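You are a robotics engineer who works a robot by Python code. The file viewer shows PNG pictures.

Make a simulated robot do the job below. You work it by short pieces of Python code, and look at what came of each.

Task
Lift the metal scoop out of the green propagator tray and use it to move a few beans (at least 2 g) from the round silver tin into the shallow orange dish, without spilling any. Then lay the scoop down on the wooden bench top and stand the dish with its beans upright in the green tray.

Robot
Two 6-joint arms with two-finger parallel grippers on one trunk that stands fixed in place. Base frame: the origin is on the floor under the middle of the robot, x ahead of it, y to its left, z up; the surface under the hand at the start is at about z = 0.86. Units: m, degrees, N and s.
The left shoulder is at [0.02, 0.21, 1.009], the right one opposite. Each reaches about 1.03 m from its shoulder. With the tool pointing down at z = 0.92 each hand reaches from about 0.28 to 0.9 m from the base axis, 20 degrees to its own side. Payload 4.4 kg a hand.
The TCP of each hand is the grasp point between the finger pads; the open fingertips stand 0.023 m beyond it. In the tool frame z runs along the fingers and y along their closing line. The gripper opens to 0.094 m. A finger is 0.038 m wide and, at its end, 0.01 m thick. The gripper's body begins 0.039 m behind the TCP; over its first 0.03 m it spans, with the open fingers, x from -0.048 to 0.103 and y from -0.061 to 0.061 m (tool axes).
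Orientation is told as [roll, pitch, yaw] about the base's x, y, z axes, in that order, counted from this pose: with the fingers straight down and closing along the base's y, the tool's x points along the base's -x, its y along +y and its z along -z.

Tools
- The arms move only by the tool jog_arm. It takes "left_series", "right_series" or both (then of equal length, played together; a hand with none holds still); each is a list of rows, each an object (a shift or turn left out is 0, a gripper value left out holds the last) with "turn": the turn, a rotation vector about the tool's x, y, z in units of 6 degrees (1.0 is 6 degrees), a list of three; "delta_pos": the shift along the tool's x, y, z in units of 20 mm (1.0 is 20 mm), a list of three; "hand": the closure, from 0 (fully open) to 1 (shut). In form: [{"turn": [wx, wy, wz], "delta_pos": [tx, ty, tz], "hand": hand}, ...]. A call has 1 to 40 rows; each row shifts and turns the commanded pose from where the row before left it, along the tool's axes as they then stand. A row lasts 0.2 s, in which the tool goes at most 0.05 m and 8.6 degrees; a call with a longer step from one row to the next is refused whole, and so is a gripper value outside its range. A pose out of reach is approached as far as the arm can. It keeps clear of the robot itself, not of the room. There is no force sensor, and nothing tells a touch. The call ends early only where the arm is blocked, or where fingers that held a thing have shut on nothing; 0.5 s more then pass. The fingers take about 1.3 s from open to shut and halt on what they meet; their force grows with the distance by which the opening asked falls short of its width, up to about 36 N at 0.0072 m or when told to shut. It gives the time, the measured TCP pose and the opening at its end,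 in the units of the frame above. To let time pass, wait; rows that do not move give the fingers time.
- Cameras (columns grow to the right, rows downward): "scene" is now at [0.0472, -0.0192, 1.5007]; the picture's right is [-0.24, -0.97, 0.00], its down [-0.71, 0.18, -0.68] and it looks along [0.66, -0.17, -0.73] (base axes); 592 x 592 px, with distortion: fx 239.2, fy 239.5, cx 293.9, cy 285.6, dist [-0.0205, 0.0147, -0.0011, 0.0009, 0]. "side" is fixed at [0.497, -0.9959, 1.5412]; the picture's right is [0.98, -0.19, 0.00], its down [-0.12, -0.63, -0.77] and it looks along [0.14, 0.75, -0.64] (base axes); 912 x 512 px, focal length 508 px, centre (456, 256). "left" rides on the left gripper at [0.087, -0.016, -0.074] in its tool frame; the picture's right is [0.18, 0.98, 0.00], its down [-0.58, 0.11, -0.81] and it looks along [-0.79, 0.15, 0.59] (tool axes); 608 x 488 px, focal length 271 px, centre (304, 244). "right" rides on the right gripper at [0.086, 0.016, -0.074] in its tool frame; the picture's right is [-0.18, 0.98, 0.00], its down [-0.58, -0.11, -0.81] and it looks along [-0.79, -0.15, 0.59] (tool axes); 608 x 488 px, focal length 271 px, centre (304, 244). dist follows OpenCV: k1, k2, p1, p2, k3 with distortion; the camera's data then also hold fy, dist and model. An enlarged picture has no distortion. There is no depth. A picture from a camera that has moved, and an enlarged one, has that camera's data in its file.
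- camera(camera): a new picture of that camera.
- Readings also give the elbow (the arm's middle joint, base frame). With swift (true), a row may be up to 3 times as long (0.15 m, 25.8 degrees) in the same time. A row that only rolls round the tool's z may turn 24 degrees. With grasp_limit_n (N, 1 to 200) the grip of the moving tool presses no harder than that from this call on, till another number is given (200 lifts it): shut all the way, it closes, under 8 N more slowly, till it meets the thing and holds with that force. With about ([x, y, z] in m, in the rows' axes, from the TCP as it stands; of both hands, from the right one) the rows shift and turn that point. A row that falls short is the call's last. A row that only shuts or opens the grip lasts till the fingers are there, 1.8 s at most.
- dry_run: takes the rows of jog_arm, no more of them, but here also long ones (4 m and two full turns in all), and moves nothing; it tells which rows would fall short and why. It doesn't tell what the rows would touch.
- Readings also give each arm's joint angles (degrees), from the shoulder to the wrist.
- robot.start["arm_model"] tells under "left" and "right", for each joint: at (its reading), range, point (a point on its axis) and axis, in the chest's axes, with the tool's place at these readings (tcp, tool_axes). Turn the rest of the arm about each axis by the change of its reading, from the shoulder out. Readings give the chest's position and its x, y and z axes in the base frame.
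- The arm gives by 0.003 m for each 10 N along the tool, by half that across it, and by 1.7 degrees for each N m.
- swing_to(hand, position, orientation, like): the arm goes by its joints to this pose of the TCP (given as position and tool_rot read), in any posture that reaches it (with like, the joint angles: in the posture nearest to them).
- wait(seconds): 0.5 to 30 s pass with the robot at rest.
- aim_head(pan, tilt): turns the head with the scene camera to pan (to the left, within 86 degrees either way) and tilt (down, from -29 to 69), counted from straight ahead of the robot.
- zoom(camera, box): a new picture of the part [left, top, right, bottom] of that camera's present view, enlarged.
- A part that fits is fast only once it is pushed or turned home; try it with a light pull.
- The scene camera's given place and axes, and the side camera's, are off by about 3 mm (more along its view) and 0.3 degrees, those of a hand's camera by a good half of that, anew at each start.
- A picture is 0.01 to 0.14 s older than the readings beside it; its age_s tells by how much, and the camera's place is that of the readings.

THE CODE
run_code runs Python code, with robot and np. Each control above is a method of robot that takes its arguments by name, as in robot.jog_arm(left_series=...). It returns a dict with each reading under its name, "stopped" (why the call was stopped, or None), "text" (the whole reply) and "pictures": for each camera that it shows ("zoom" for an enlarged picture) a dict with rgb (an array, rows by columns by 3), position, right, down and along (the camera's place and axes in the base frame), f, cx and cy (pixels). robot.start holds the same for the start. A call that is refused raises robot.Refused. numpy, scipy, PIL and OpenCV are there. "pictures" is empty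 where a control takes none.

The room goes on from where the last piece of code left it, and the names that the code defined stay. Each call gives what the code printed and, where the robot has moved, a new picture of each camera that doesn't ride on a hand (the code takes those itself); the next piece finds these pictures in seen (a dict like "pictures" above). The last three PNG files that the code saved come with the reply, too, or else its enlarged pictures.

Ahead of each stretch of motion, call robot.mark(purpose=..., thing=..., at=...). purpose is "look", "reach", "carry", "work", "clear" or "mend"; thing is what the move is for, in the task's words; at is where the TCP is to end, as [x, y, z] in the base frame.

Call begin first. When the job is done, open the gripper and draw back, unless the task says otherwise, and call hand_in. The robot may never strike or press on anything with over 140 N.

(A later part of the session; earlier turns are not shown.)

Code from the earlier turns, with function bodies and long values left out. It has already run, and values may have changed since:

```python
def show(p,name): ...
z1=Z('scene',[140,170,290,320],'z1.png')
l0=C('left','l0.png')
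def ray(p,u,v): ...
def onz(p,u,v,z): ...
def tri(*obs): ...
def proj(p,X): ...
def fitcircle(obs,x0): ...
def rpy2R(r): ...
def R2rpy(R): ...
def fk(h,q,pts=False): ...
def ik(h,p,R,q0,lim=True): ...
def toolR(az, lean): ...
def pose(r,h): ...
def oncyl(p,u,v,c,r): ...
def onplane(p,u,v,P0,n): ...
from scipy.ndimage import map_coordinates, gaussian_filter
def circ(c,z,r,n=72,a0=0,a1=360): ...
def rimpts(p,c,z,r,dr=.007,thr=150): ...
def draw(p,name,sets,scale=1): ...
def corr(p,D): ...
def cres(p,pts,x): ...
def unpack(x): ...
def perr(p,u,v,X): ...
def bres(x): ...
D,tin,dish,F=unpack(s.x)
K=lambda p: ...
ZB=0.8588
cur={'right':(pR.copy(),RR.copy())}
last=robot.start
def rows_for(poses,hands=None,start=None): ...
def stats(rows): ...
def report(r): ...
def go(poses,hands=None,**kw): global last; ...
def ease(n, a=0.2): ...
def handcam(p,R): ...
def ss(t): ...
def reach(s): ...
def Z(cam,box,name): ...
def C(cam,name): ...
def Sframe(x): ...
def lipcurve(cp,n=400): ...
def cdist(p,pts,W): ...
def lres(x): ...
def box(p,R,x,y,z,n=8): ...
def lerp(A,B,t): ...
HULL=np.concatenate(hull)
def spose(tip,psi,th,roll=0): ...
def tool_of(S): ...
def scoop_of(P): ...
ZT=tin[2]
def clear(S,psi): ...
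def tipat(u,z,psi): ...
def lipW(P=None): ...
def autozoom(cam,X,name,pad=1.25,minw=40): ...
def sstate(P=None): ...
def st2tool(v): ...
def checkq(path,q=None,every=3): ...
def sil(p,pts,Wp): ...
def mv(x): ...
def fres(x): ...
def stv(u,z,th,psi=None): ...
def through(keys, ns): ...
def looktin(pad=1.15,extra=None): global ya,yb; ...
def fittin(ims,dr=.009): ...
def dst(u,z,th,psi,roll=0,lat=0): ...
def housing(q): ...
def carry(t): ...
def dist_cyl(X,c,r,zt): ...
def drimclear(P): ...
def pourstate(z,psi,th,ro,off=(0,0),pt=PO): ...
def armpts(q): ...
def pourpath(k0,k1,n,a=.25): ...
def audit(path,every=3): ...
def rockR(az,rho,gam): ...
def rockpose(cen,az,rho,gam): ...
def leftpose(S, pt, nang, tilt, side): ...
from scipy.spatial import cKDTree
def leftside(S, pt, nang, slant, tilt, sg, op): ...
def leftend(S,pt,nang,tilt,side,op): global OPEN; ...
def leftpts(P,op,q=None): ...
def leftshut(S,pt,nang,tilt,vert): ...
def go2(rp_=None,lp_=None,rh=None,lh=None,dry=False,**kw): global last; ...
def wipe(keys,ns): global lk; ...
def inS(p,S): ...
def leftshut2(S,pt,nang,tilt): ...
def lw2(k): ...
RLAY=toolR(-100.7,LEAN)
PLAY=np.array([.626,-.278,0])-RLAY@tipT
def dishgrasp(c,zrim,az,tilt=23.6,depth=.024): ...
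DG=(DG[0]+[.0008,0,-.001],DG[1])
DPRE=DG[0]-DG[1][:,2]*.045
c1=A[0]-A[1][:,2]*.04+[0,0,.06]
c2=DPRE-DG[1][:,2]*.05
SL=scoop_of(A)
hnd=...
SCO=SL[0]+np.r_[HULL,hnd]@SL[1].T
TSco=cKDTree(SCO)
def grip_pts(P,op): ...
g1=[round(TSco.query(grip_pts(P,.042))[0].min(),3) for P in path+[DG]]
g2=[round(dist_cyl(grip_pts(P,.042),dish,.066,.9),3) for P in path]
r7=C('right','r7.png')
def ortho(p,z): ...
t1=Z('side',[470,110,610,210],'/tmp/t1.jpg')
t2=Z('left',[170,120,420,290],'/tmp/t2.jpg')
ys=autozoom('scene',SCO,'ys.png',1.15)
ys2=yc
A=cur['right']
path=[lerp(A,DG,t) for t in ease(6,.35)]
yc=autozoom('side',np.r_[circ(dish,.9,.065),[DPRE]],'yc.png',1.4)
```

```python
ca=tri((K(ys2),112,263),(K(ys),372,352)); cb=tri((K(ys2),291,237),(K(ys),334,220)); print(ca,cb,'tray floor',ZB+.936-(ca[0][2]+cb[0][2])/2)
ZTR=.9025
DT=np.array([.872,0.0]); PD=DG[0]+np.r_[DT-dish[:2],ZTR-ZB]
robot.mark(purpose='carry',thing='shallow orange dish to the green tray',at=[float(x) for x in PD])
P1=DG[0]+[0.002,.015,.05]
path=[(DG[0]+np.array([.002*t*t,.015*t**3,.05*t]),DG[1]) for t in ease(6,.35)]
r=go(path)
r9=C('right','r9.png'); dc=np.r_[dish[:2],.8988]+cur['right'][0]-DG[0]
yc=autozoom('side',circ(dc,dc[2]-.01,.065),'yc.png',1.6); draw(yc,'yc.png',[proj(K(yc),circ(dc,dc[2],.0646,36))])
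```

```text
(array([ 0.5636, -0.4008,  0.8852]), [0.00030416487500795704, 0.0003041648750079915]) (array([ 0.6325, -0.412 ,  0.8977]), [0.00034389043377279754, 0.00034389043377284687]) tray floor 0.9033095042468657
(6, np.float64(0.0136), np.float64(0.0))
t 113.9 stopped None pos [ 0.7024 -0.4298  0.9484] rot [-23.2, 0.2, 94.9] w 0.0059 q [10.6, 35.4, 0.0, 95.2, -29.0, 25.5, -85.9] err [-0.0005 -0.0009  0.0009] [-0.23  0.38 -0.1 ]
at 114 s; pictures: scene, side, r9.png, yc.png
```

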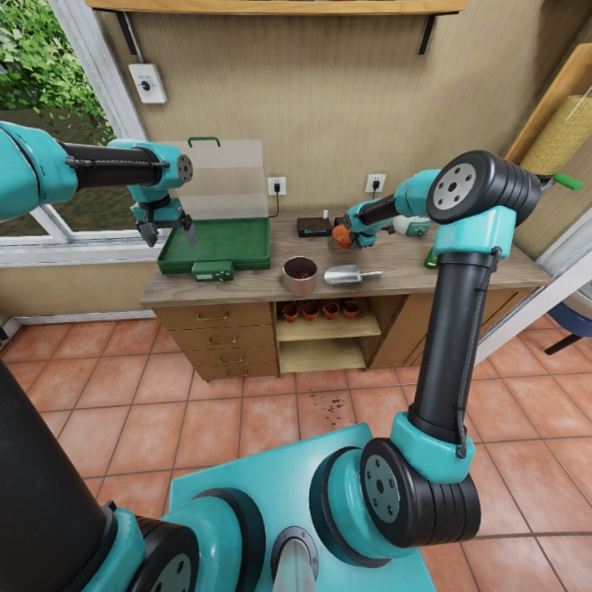

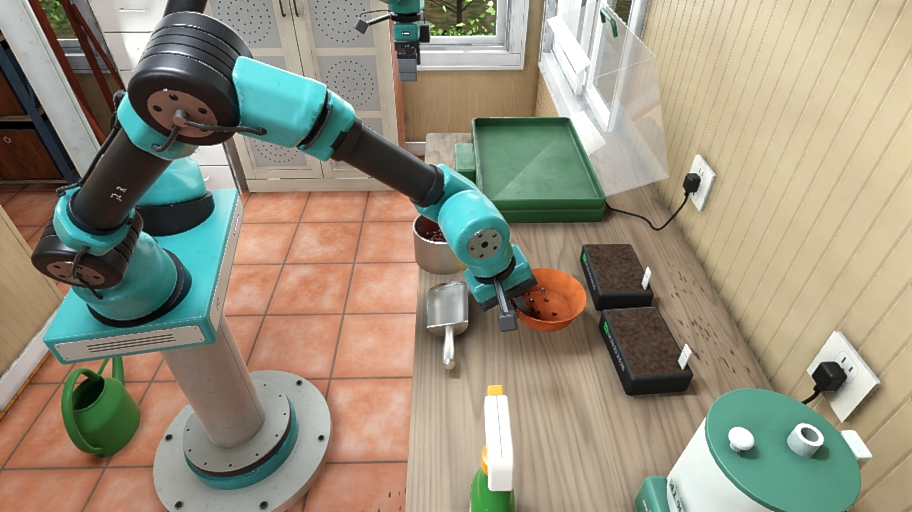

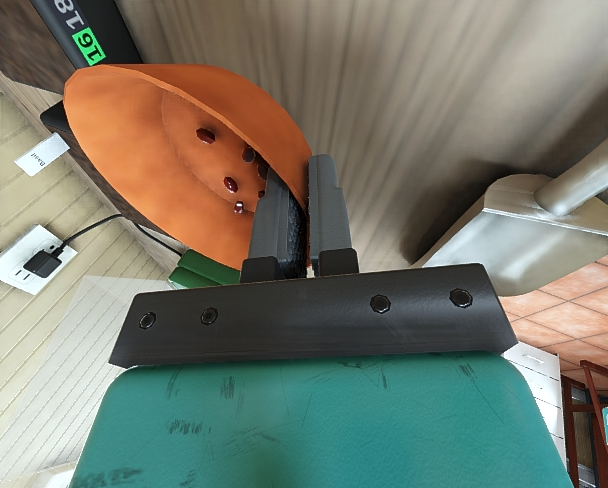

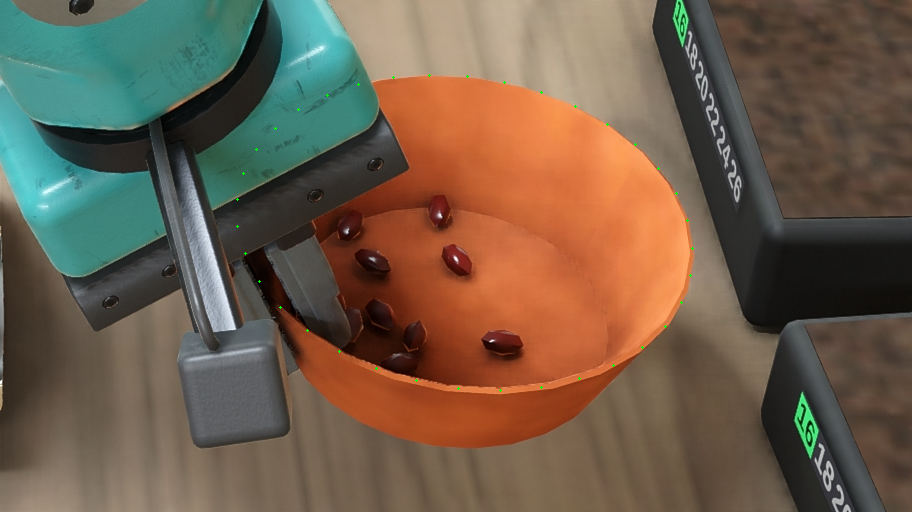

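```python
ZTR=.903; PD=DG[0]+np.r_[DT-dish[:2],ZTR-ZB-.001]
A=cur['right']; PUP=PD+[0,0,.008]; c1=A[0]+[.01,.07,.07]; c2=PUP+[0,0,.11]
path=[((1-t)**3*A[0]+3*t*(1-t)**2*c1+3*t*t*(1-t)*c2+t**3*PUP,DG[1]) for t in ease(19,.2)]+[(PD+[0,0,h_],DG[1]) for h_ in (.005,.002,0)]
qr=np.array(last['right_joint angles']); LP=cKDTree(leftpts(cur['left'],.094,last['left_joint angles'])); good=True
for i,P in enumerate(path):
    qr,e=ik('right',*P,qr); AR=armpts(qr); dcen=np.r_[dish[:2],ZB]+P[0]-DG[0]; across=(dcen[:2]-[.859,-.116])@[.168,.986]
    g=LP.query(AR)[0].min(); gt=dist_cyl(AR,tin,.06,ZT)
    if g<.03 or gt<.02 or e>.5 or (abs(across)<.075 and dcen[2]<.94): good=False
    if i%2: print(dcen,round(across,3),qr.round(0),round(g,3),round(gt,3))
if good and go2(path,dry=True):
    r=go(path)
    r10=C('right','r10.png'); dc=np.r_[dish[:2],.8988]+cur['right'][0]-DG[0]
    yc=autozoom('side',circ(dc,dc[2]-.015,.065),'yc.png',1.7); draw(yc,'yc.png',[proj(K(yc),circ(dc,dc[2],.0646,36))])
    yl=autozoom('left',circ(dc,dc[2]-.015,.065),'yl.png',1.8)
```

```text
[ 0.7653 -0.4152  0.916 ] -0.311 [ 10.  35.   0.  95. -29.  26. -85.] 0.404 0.142
[ 0.7727 -0.3798  0.9359] -0.275 [  6.  34.   0.  96. -31.  27. -80.] 0.371 0.123
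[ 0.7876 -0.3174  0.9568] -0.211 [  0.  35.   0.  95. -35.  30. -72.] 0.312 0.094
[ 0.8065 -0.2434  0.9713] -0.134 [ -6.  37.   0.  93. -37.  32. -64.] 0.247 0.088
[ 0.8268 -0.1665  0.9776] -0.055 [-12.  42.   0.  89. -38.  35. -58.] 0.175 0.095
[ 0.8459 -0.0954  0.9743] 0.018 [-17.  47.   0.  83. -38.  38. -54.] 0.113 0.104
[ 0.8613 -0.0388  0.9595] 0.077 [-20.  52.   0.  77. -38.  40. -51.] 0.071 0.124
[ 0.8703 -0.0061  0.933 ] 0.11 [-21.  56.   0.  74. -39.  40. -49.] 0.051 0.117
[ 0.872  -0.0001  0.9128] 0.116 [-21.  58.   0.  74. -41.  38. -48.] 0.048 0.107
[0.872 0.    0.907] 0.117 [-21.  58.   0.  74. -41.  38. -47.] 0.048 0.104
[0.872 0.    0.902] 0.117 [-21.  58.   0.  75. -42.  37. -47.] 0.048 0.101
{'right_series': (22, np.float64(0.0402), np.float64(0.0))}
every row is in reach
(22, np.float64(0.0402), np.float64(0.0))
t 118.6 stopped None pos [ 0.8097 -0.0058  0.9418] rot [-23.5, -0.1, 95.3] w 0.0059 q [-20.9, 58.2, 0.0, 75.1, -41.8, 37.1, -46.7] err [-0.0013 -0.0004  0.0011] [0.09 0.11 0.3 ]
at 119 s; pictures: scene, side, r10.png, yc.png, yl.png
```

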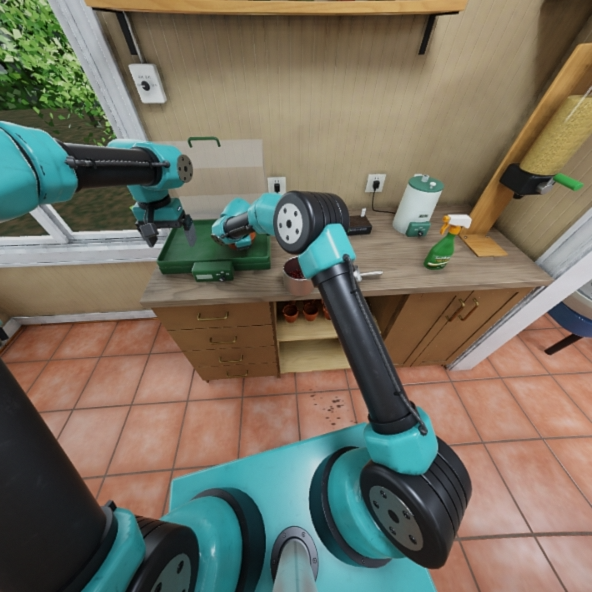

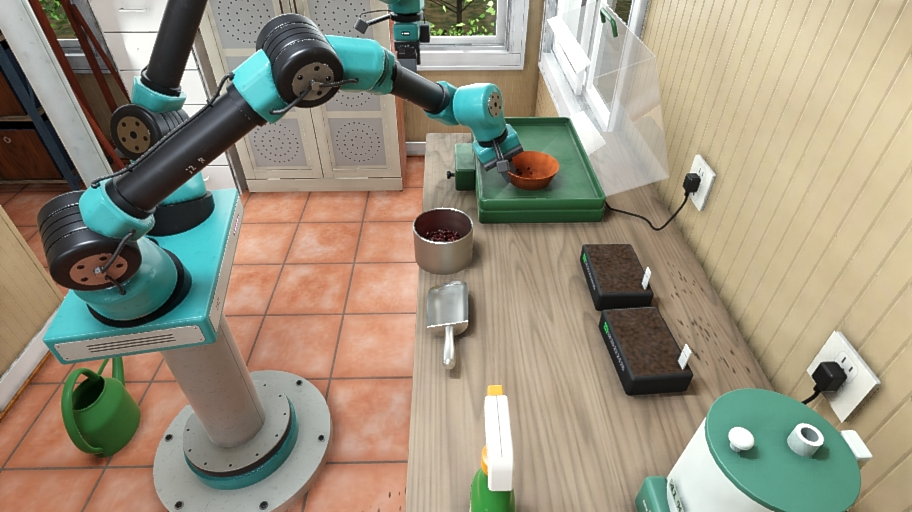

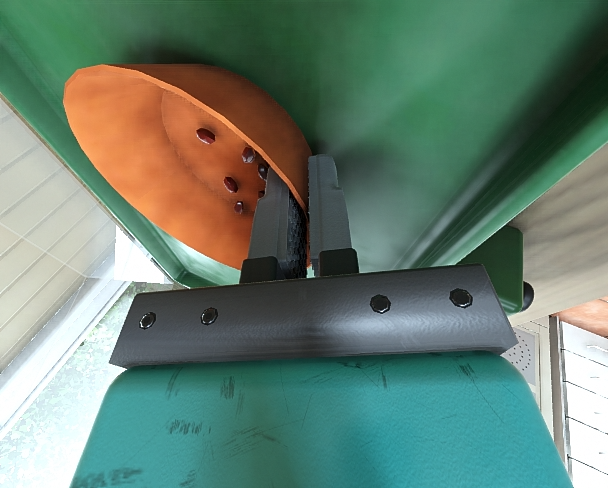

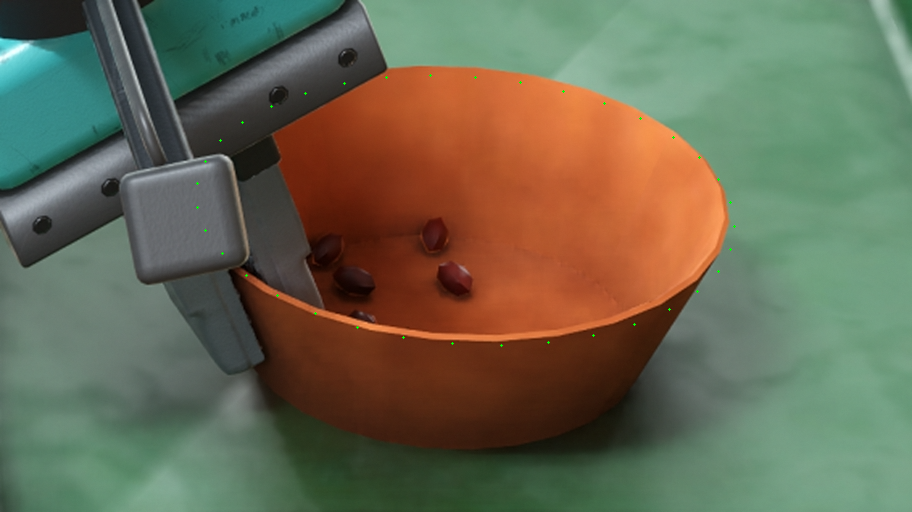

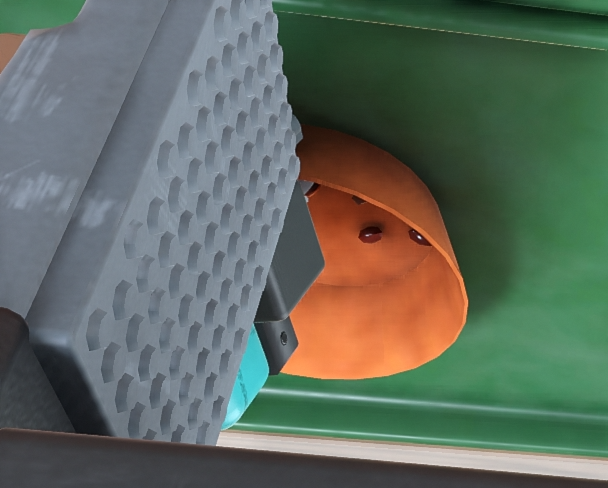

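```python
A=cur['right']; PEND=np.array([.775,-.10,1.11]); c1=A[0]-A[1][:,2]*.06; c2=A[0]+[-.02,-.005,.14]
path=[A]+[((1-t)**3*A[0]+3*t*(1-t)**2*c1+3*t*t*(1-t)*c2+t**3*PEND,A[1]) for t in ease(11,.25)]
dcen=np.r_[DT,ZTR]; DW=np.concatenate([circ(dcen,ZTR+h_,.0465+h_/.04*.018) for h_ in np.linspace(0,.04,12)]); TD=cKDTree(DW)
qr=np.array(last['right_joint angles']); gs=[]
for P in path:
    qr,e=ik('right',*P,qr); gs.append((LP.query(armpts(qr))[0].min(),TD.query(grip_pts(P,.031))[0].min()))
gs=np.array(gs); print(gs.T.round(3))
if gs[:,0].min()>.015 and gs[:,1].min()>.005 and go2(path,dry=True):
    robot.mark(purpose='clear',thing='shallow orange dish',at=[float(x) for x in PEND])
    r=go(path,hands=[.67]+[None]*11)
    f1=autozoom('right',DW,'f1.png',1.3); f2=Z('side',[330,100,730,400],'f2.png'); f3=Z('scene',[190,195,400,405],'f3.png')
```

```text
[[0.048 0.046 0.044 0.041 0.04  0.044 0.05  0.061 0.075 0.084 0.091 0.094]
 [0.013 0.013 0.013 0.014 0.034 0.057 0.08  0.101 0.122 0.14  0.151 0.155]]
{'right_series': (12, np.float64(0.0266), np.float64(0.0))}
every row is in reach
(12, np.float64(0.0266), np.float64(0.0))
t 121.8 stopped None pos [ 0.773  -0.1009  1.1082] rot [-23.5, -0.1, 95.3] w 0.031 q [-20.1, 41.8, 0.0, 77.0, -32.2, 48.3, -60.4] err [-0.002  -0.0009 -0.0018] [0.09 0.11 0.3 ]
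at 122 s; pictures: scene, side, f1.png, f2.png, f3.png
```

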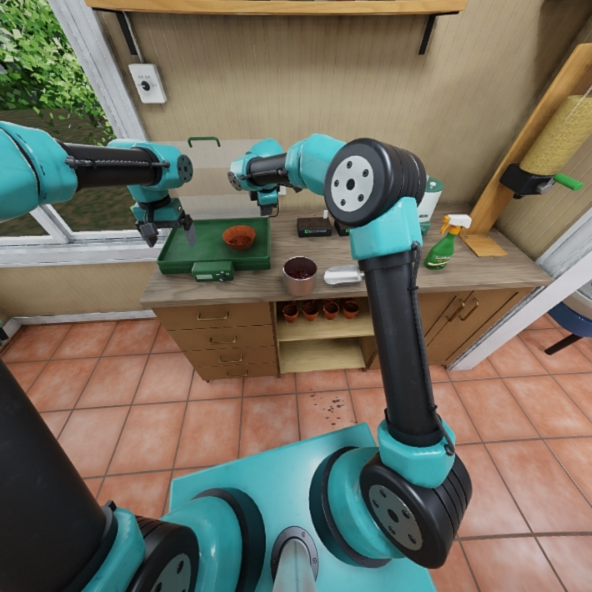

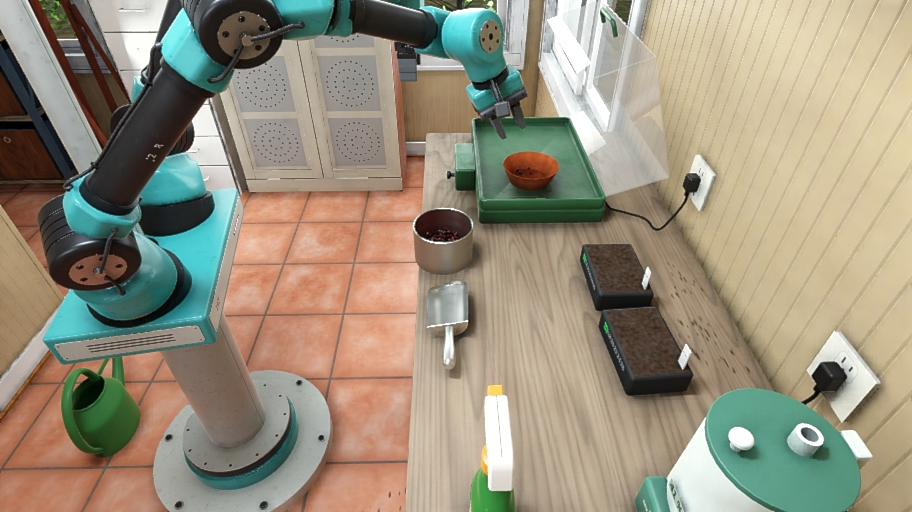

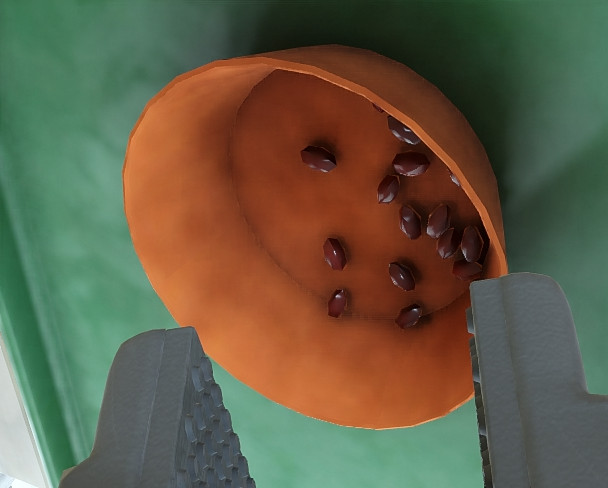

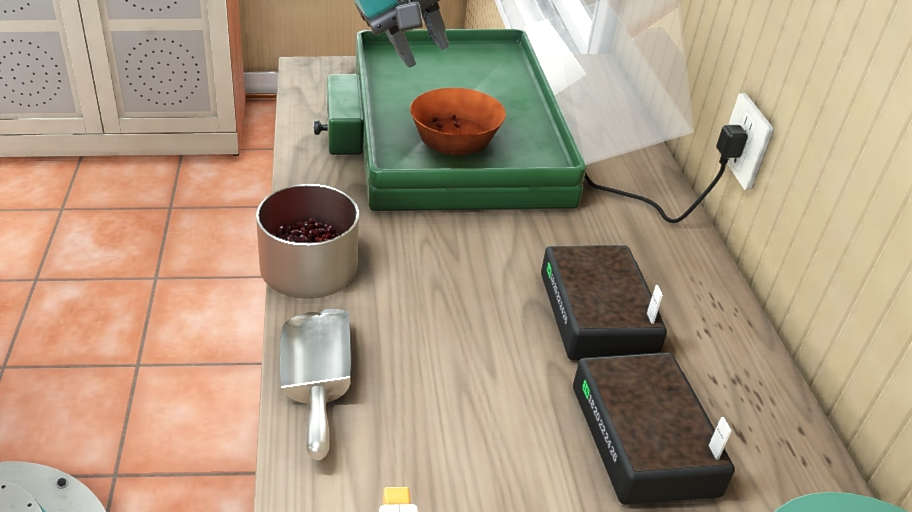

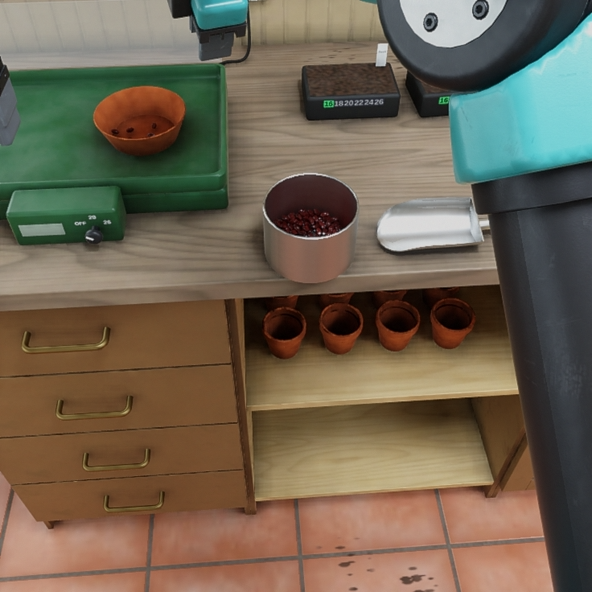

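```python
r=go([cur['right']],hands=[0.0])
X=np.r_[circ(tin,ZT,.06),circ(tin,ZB,.06)]
ya=autozoom('side',X,'ya.png',1.5); yb=autozoom('scene',X,'yb.png',1.5); fittin([(ya,200),(yb,150)])
print('bean mass estimate, g',15*np.pi/6*1.22*.66*.66*1.2)
```

```text
(1, np.float64(0.0), np.float64(0.0))
t 123.0 stopped None pos [ 0.7728 -0.1015  1.1095] rot [-23.5, -0.1, 95.3] w 0.0941 q [-20.1, 41.9, 0.0, 76.8, -32.1, 48.4, -60.5] err [-0.0022 -0.0015 -0.0005] [0.09 0.11 0.3 ]
tin [ 0.6288 -0.187 ] moved [-0.0098  0.019 ] inliers 101 101
bean mass estimate, g 5.008628601247593
at 123 s; pictures: scene, side, ya.png, yb.png
```

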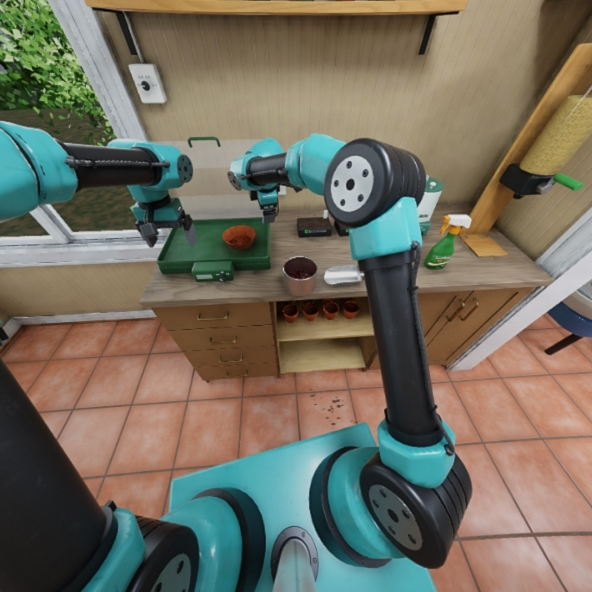

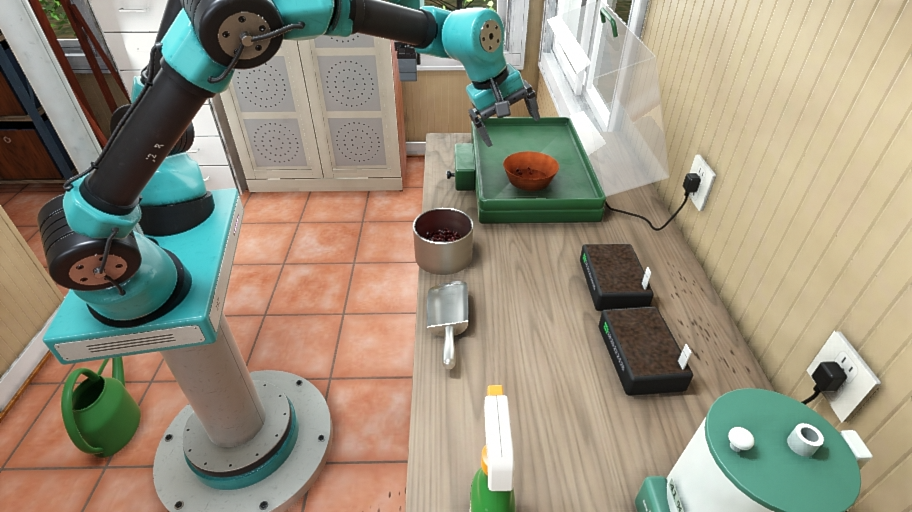

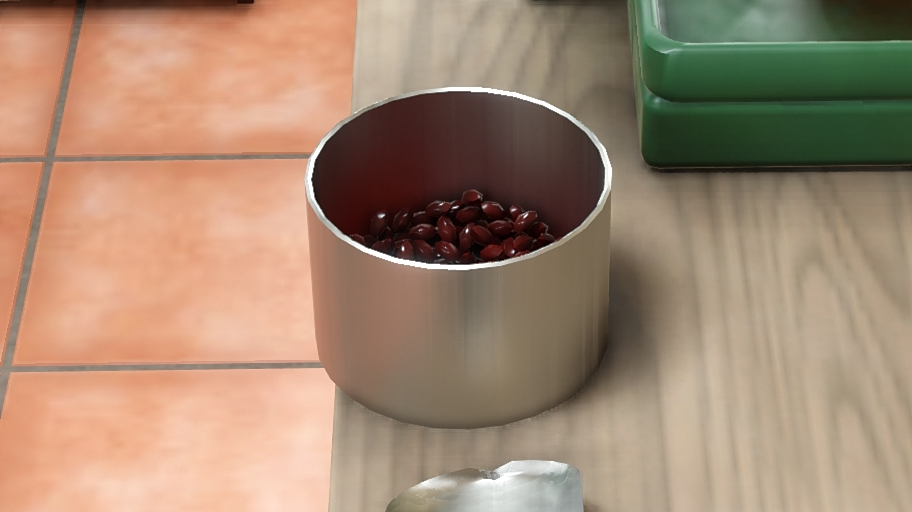

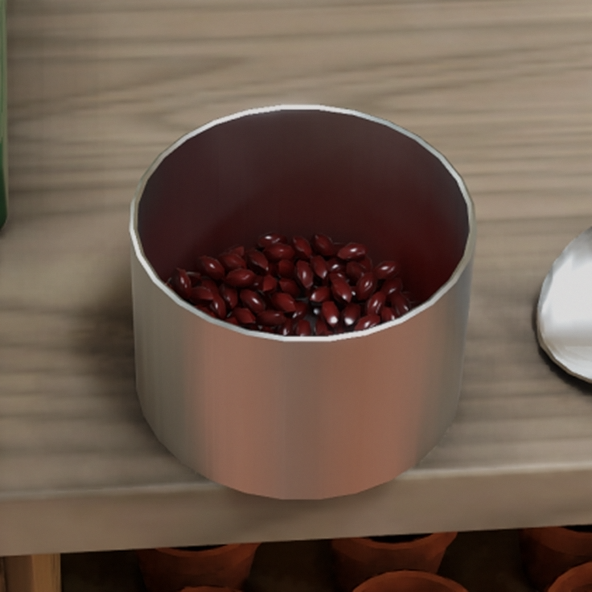

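Request:
hand_in()

```text
Handed in.
```

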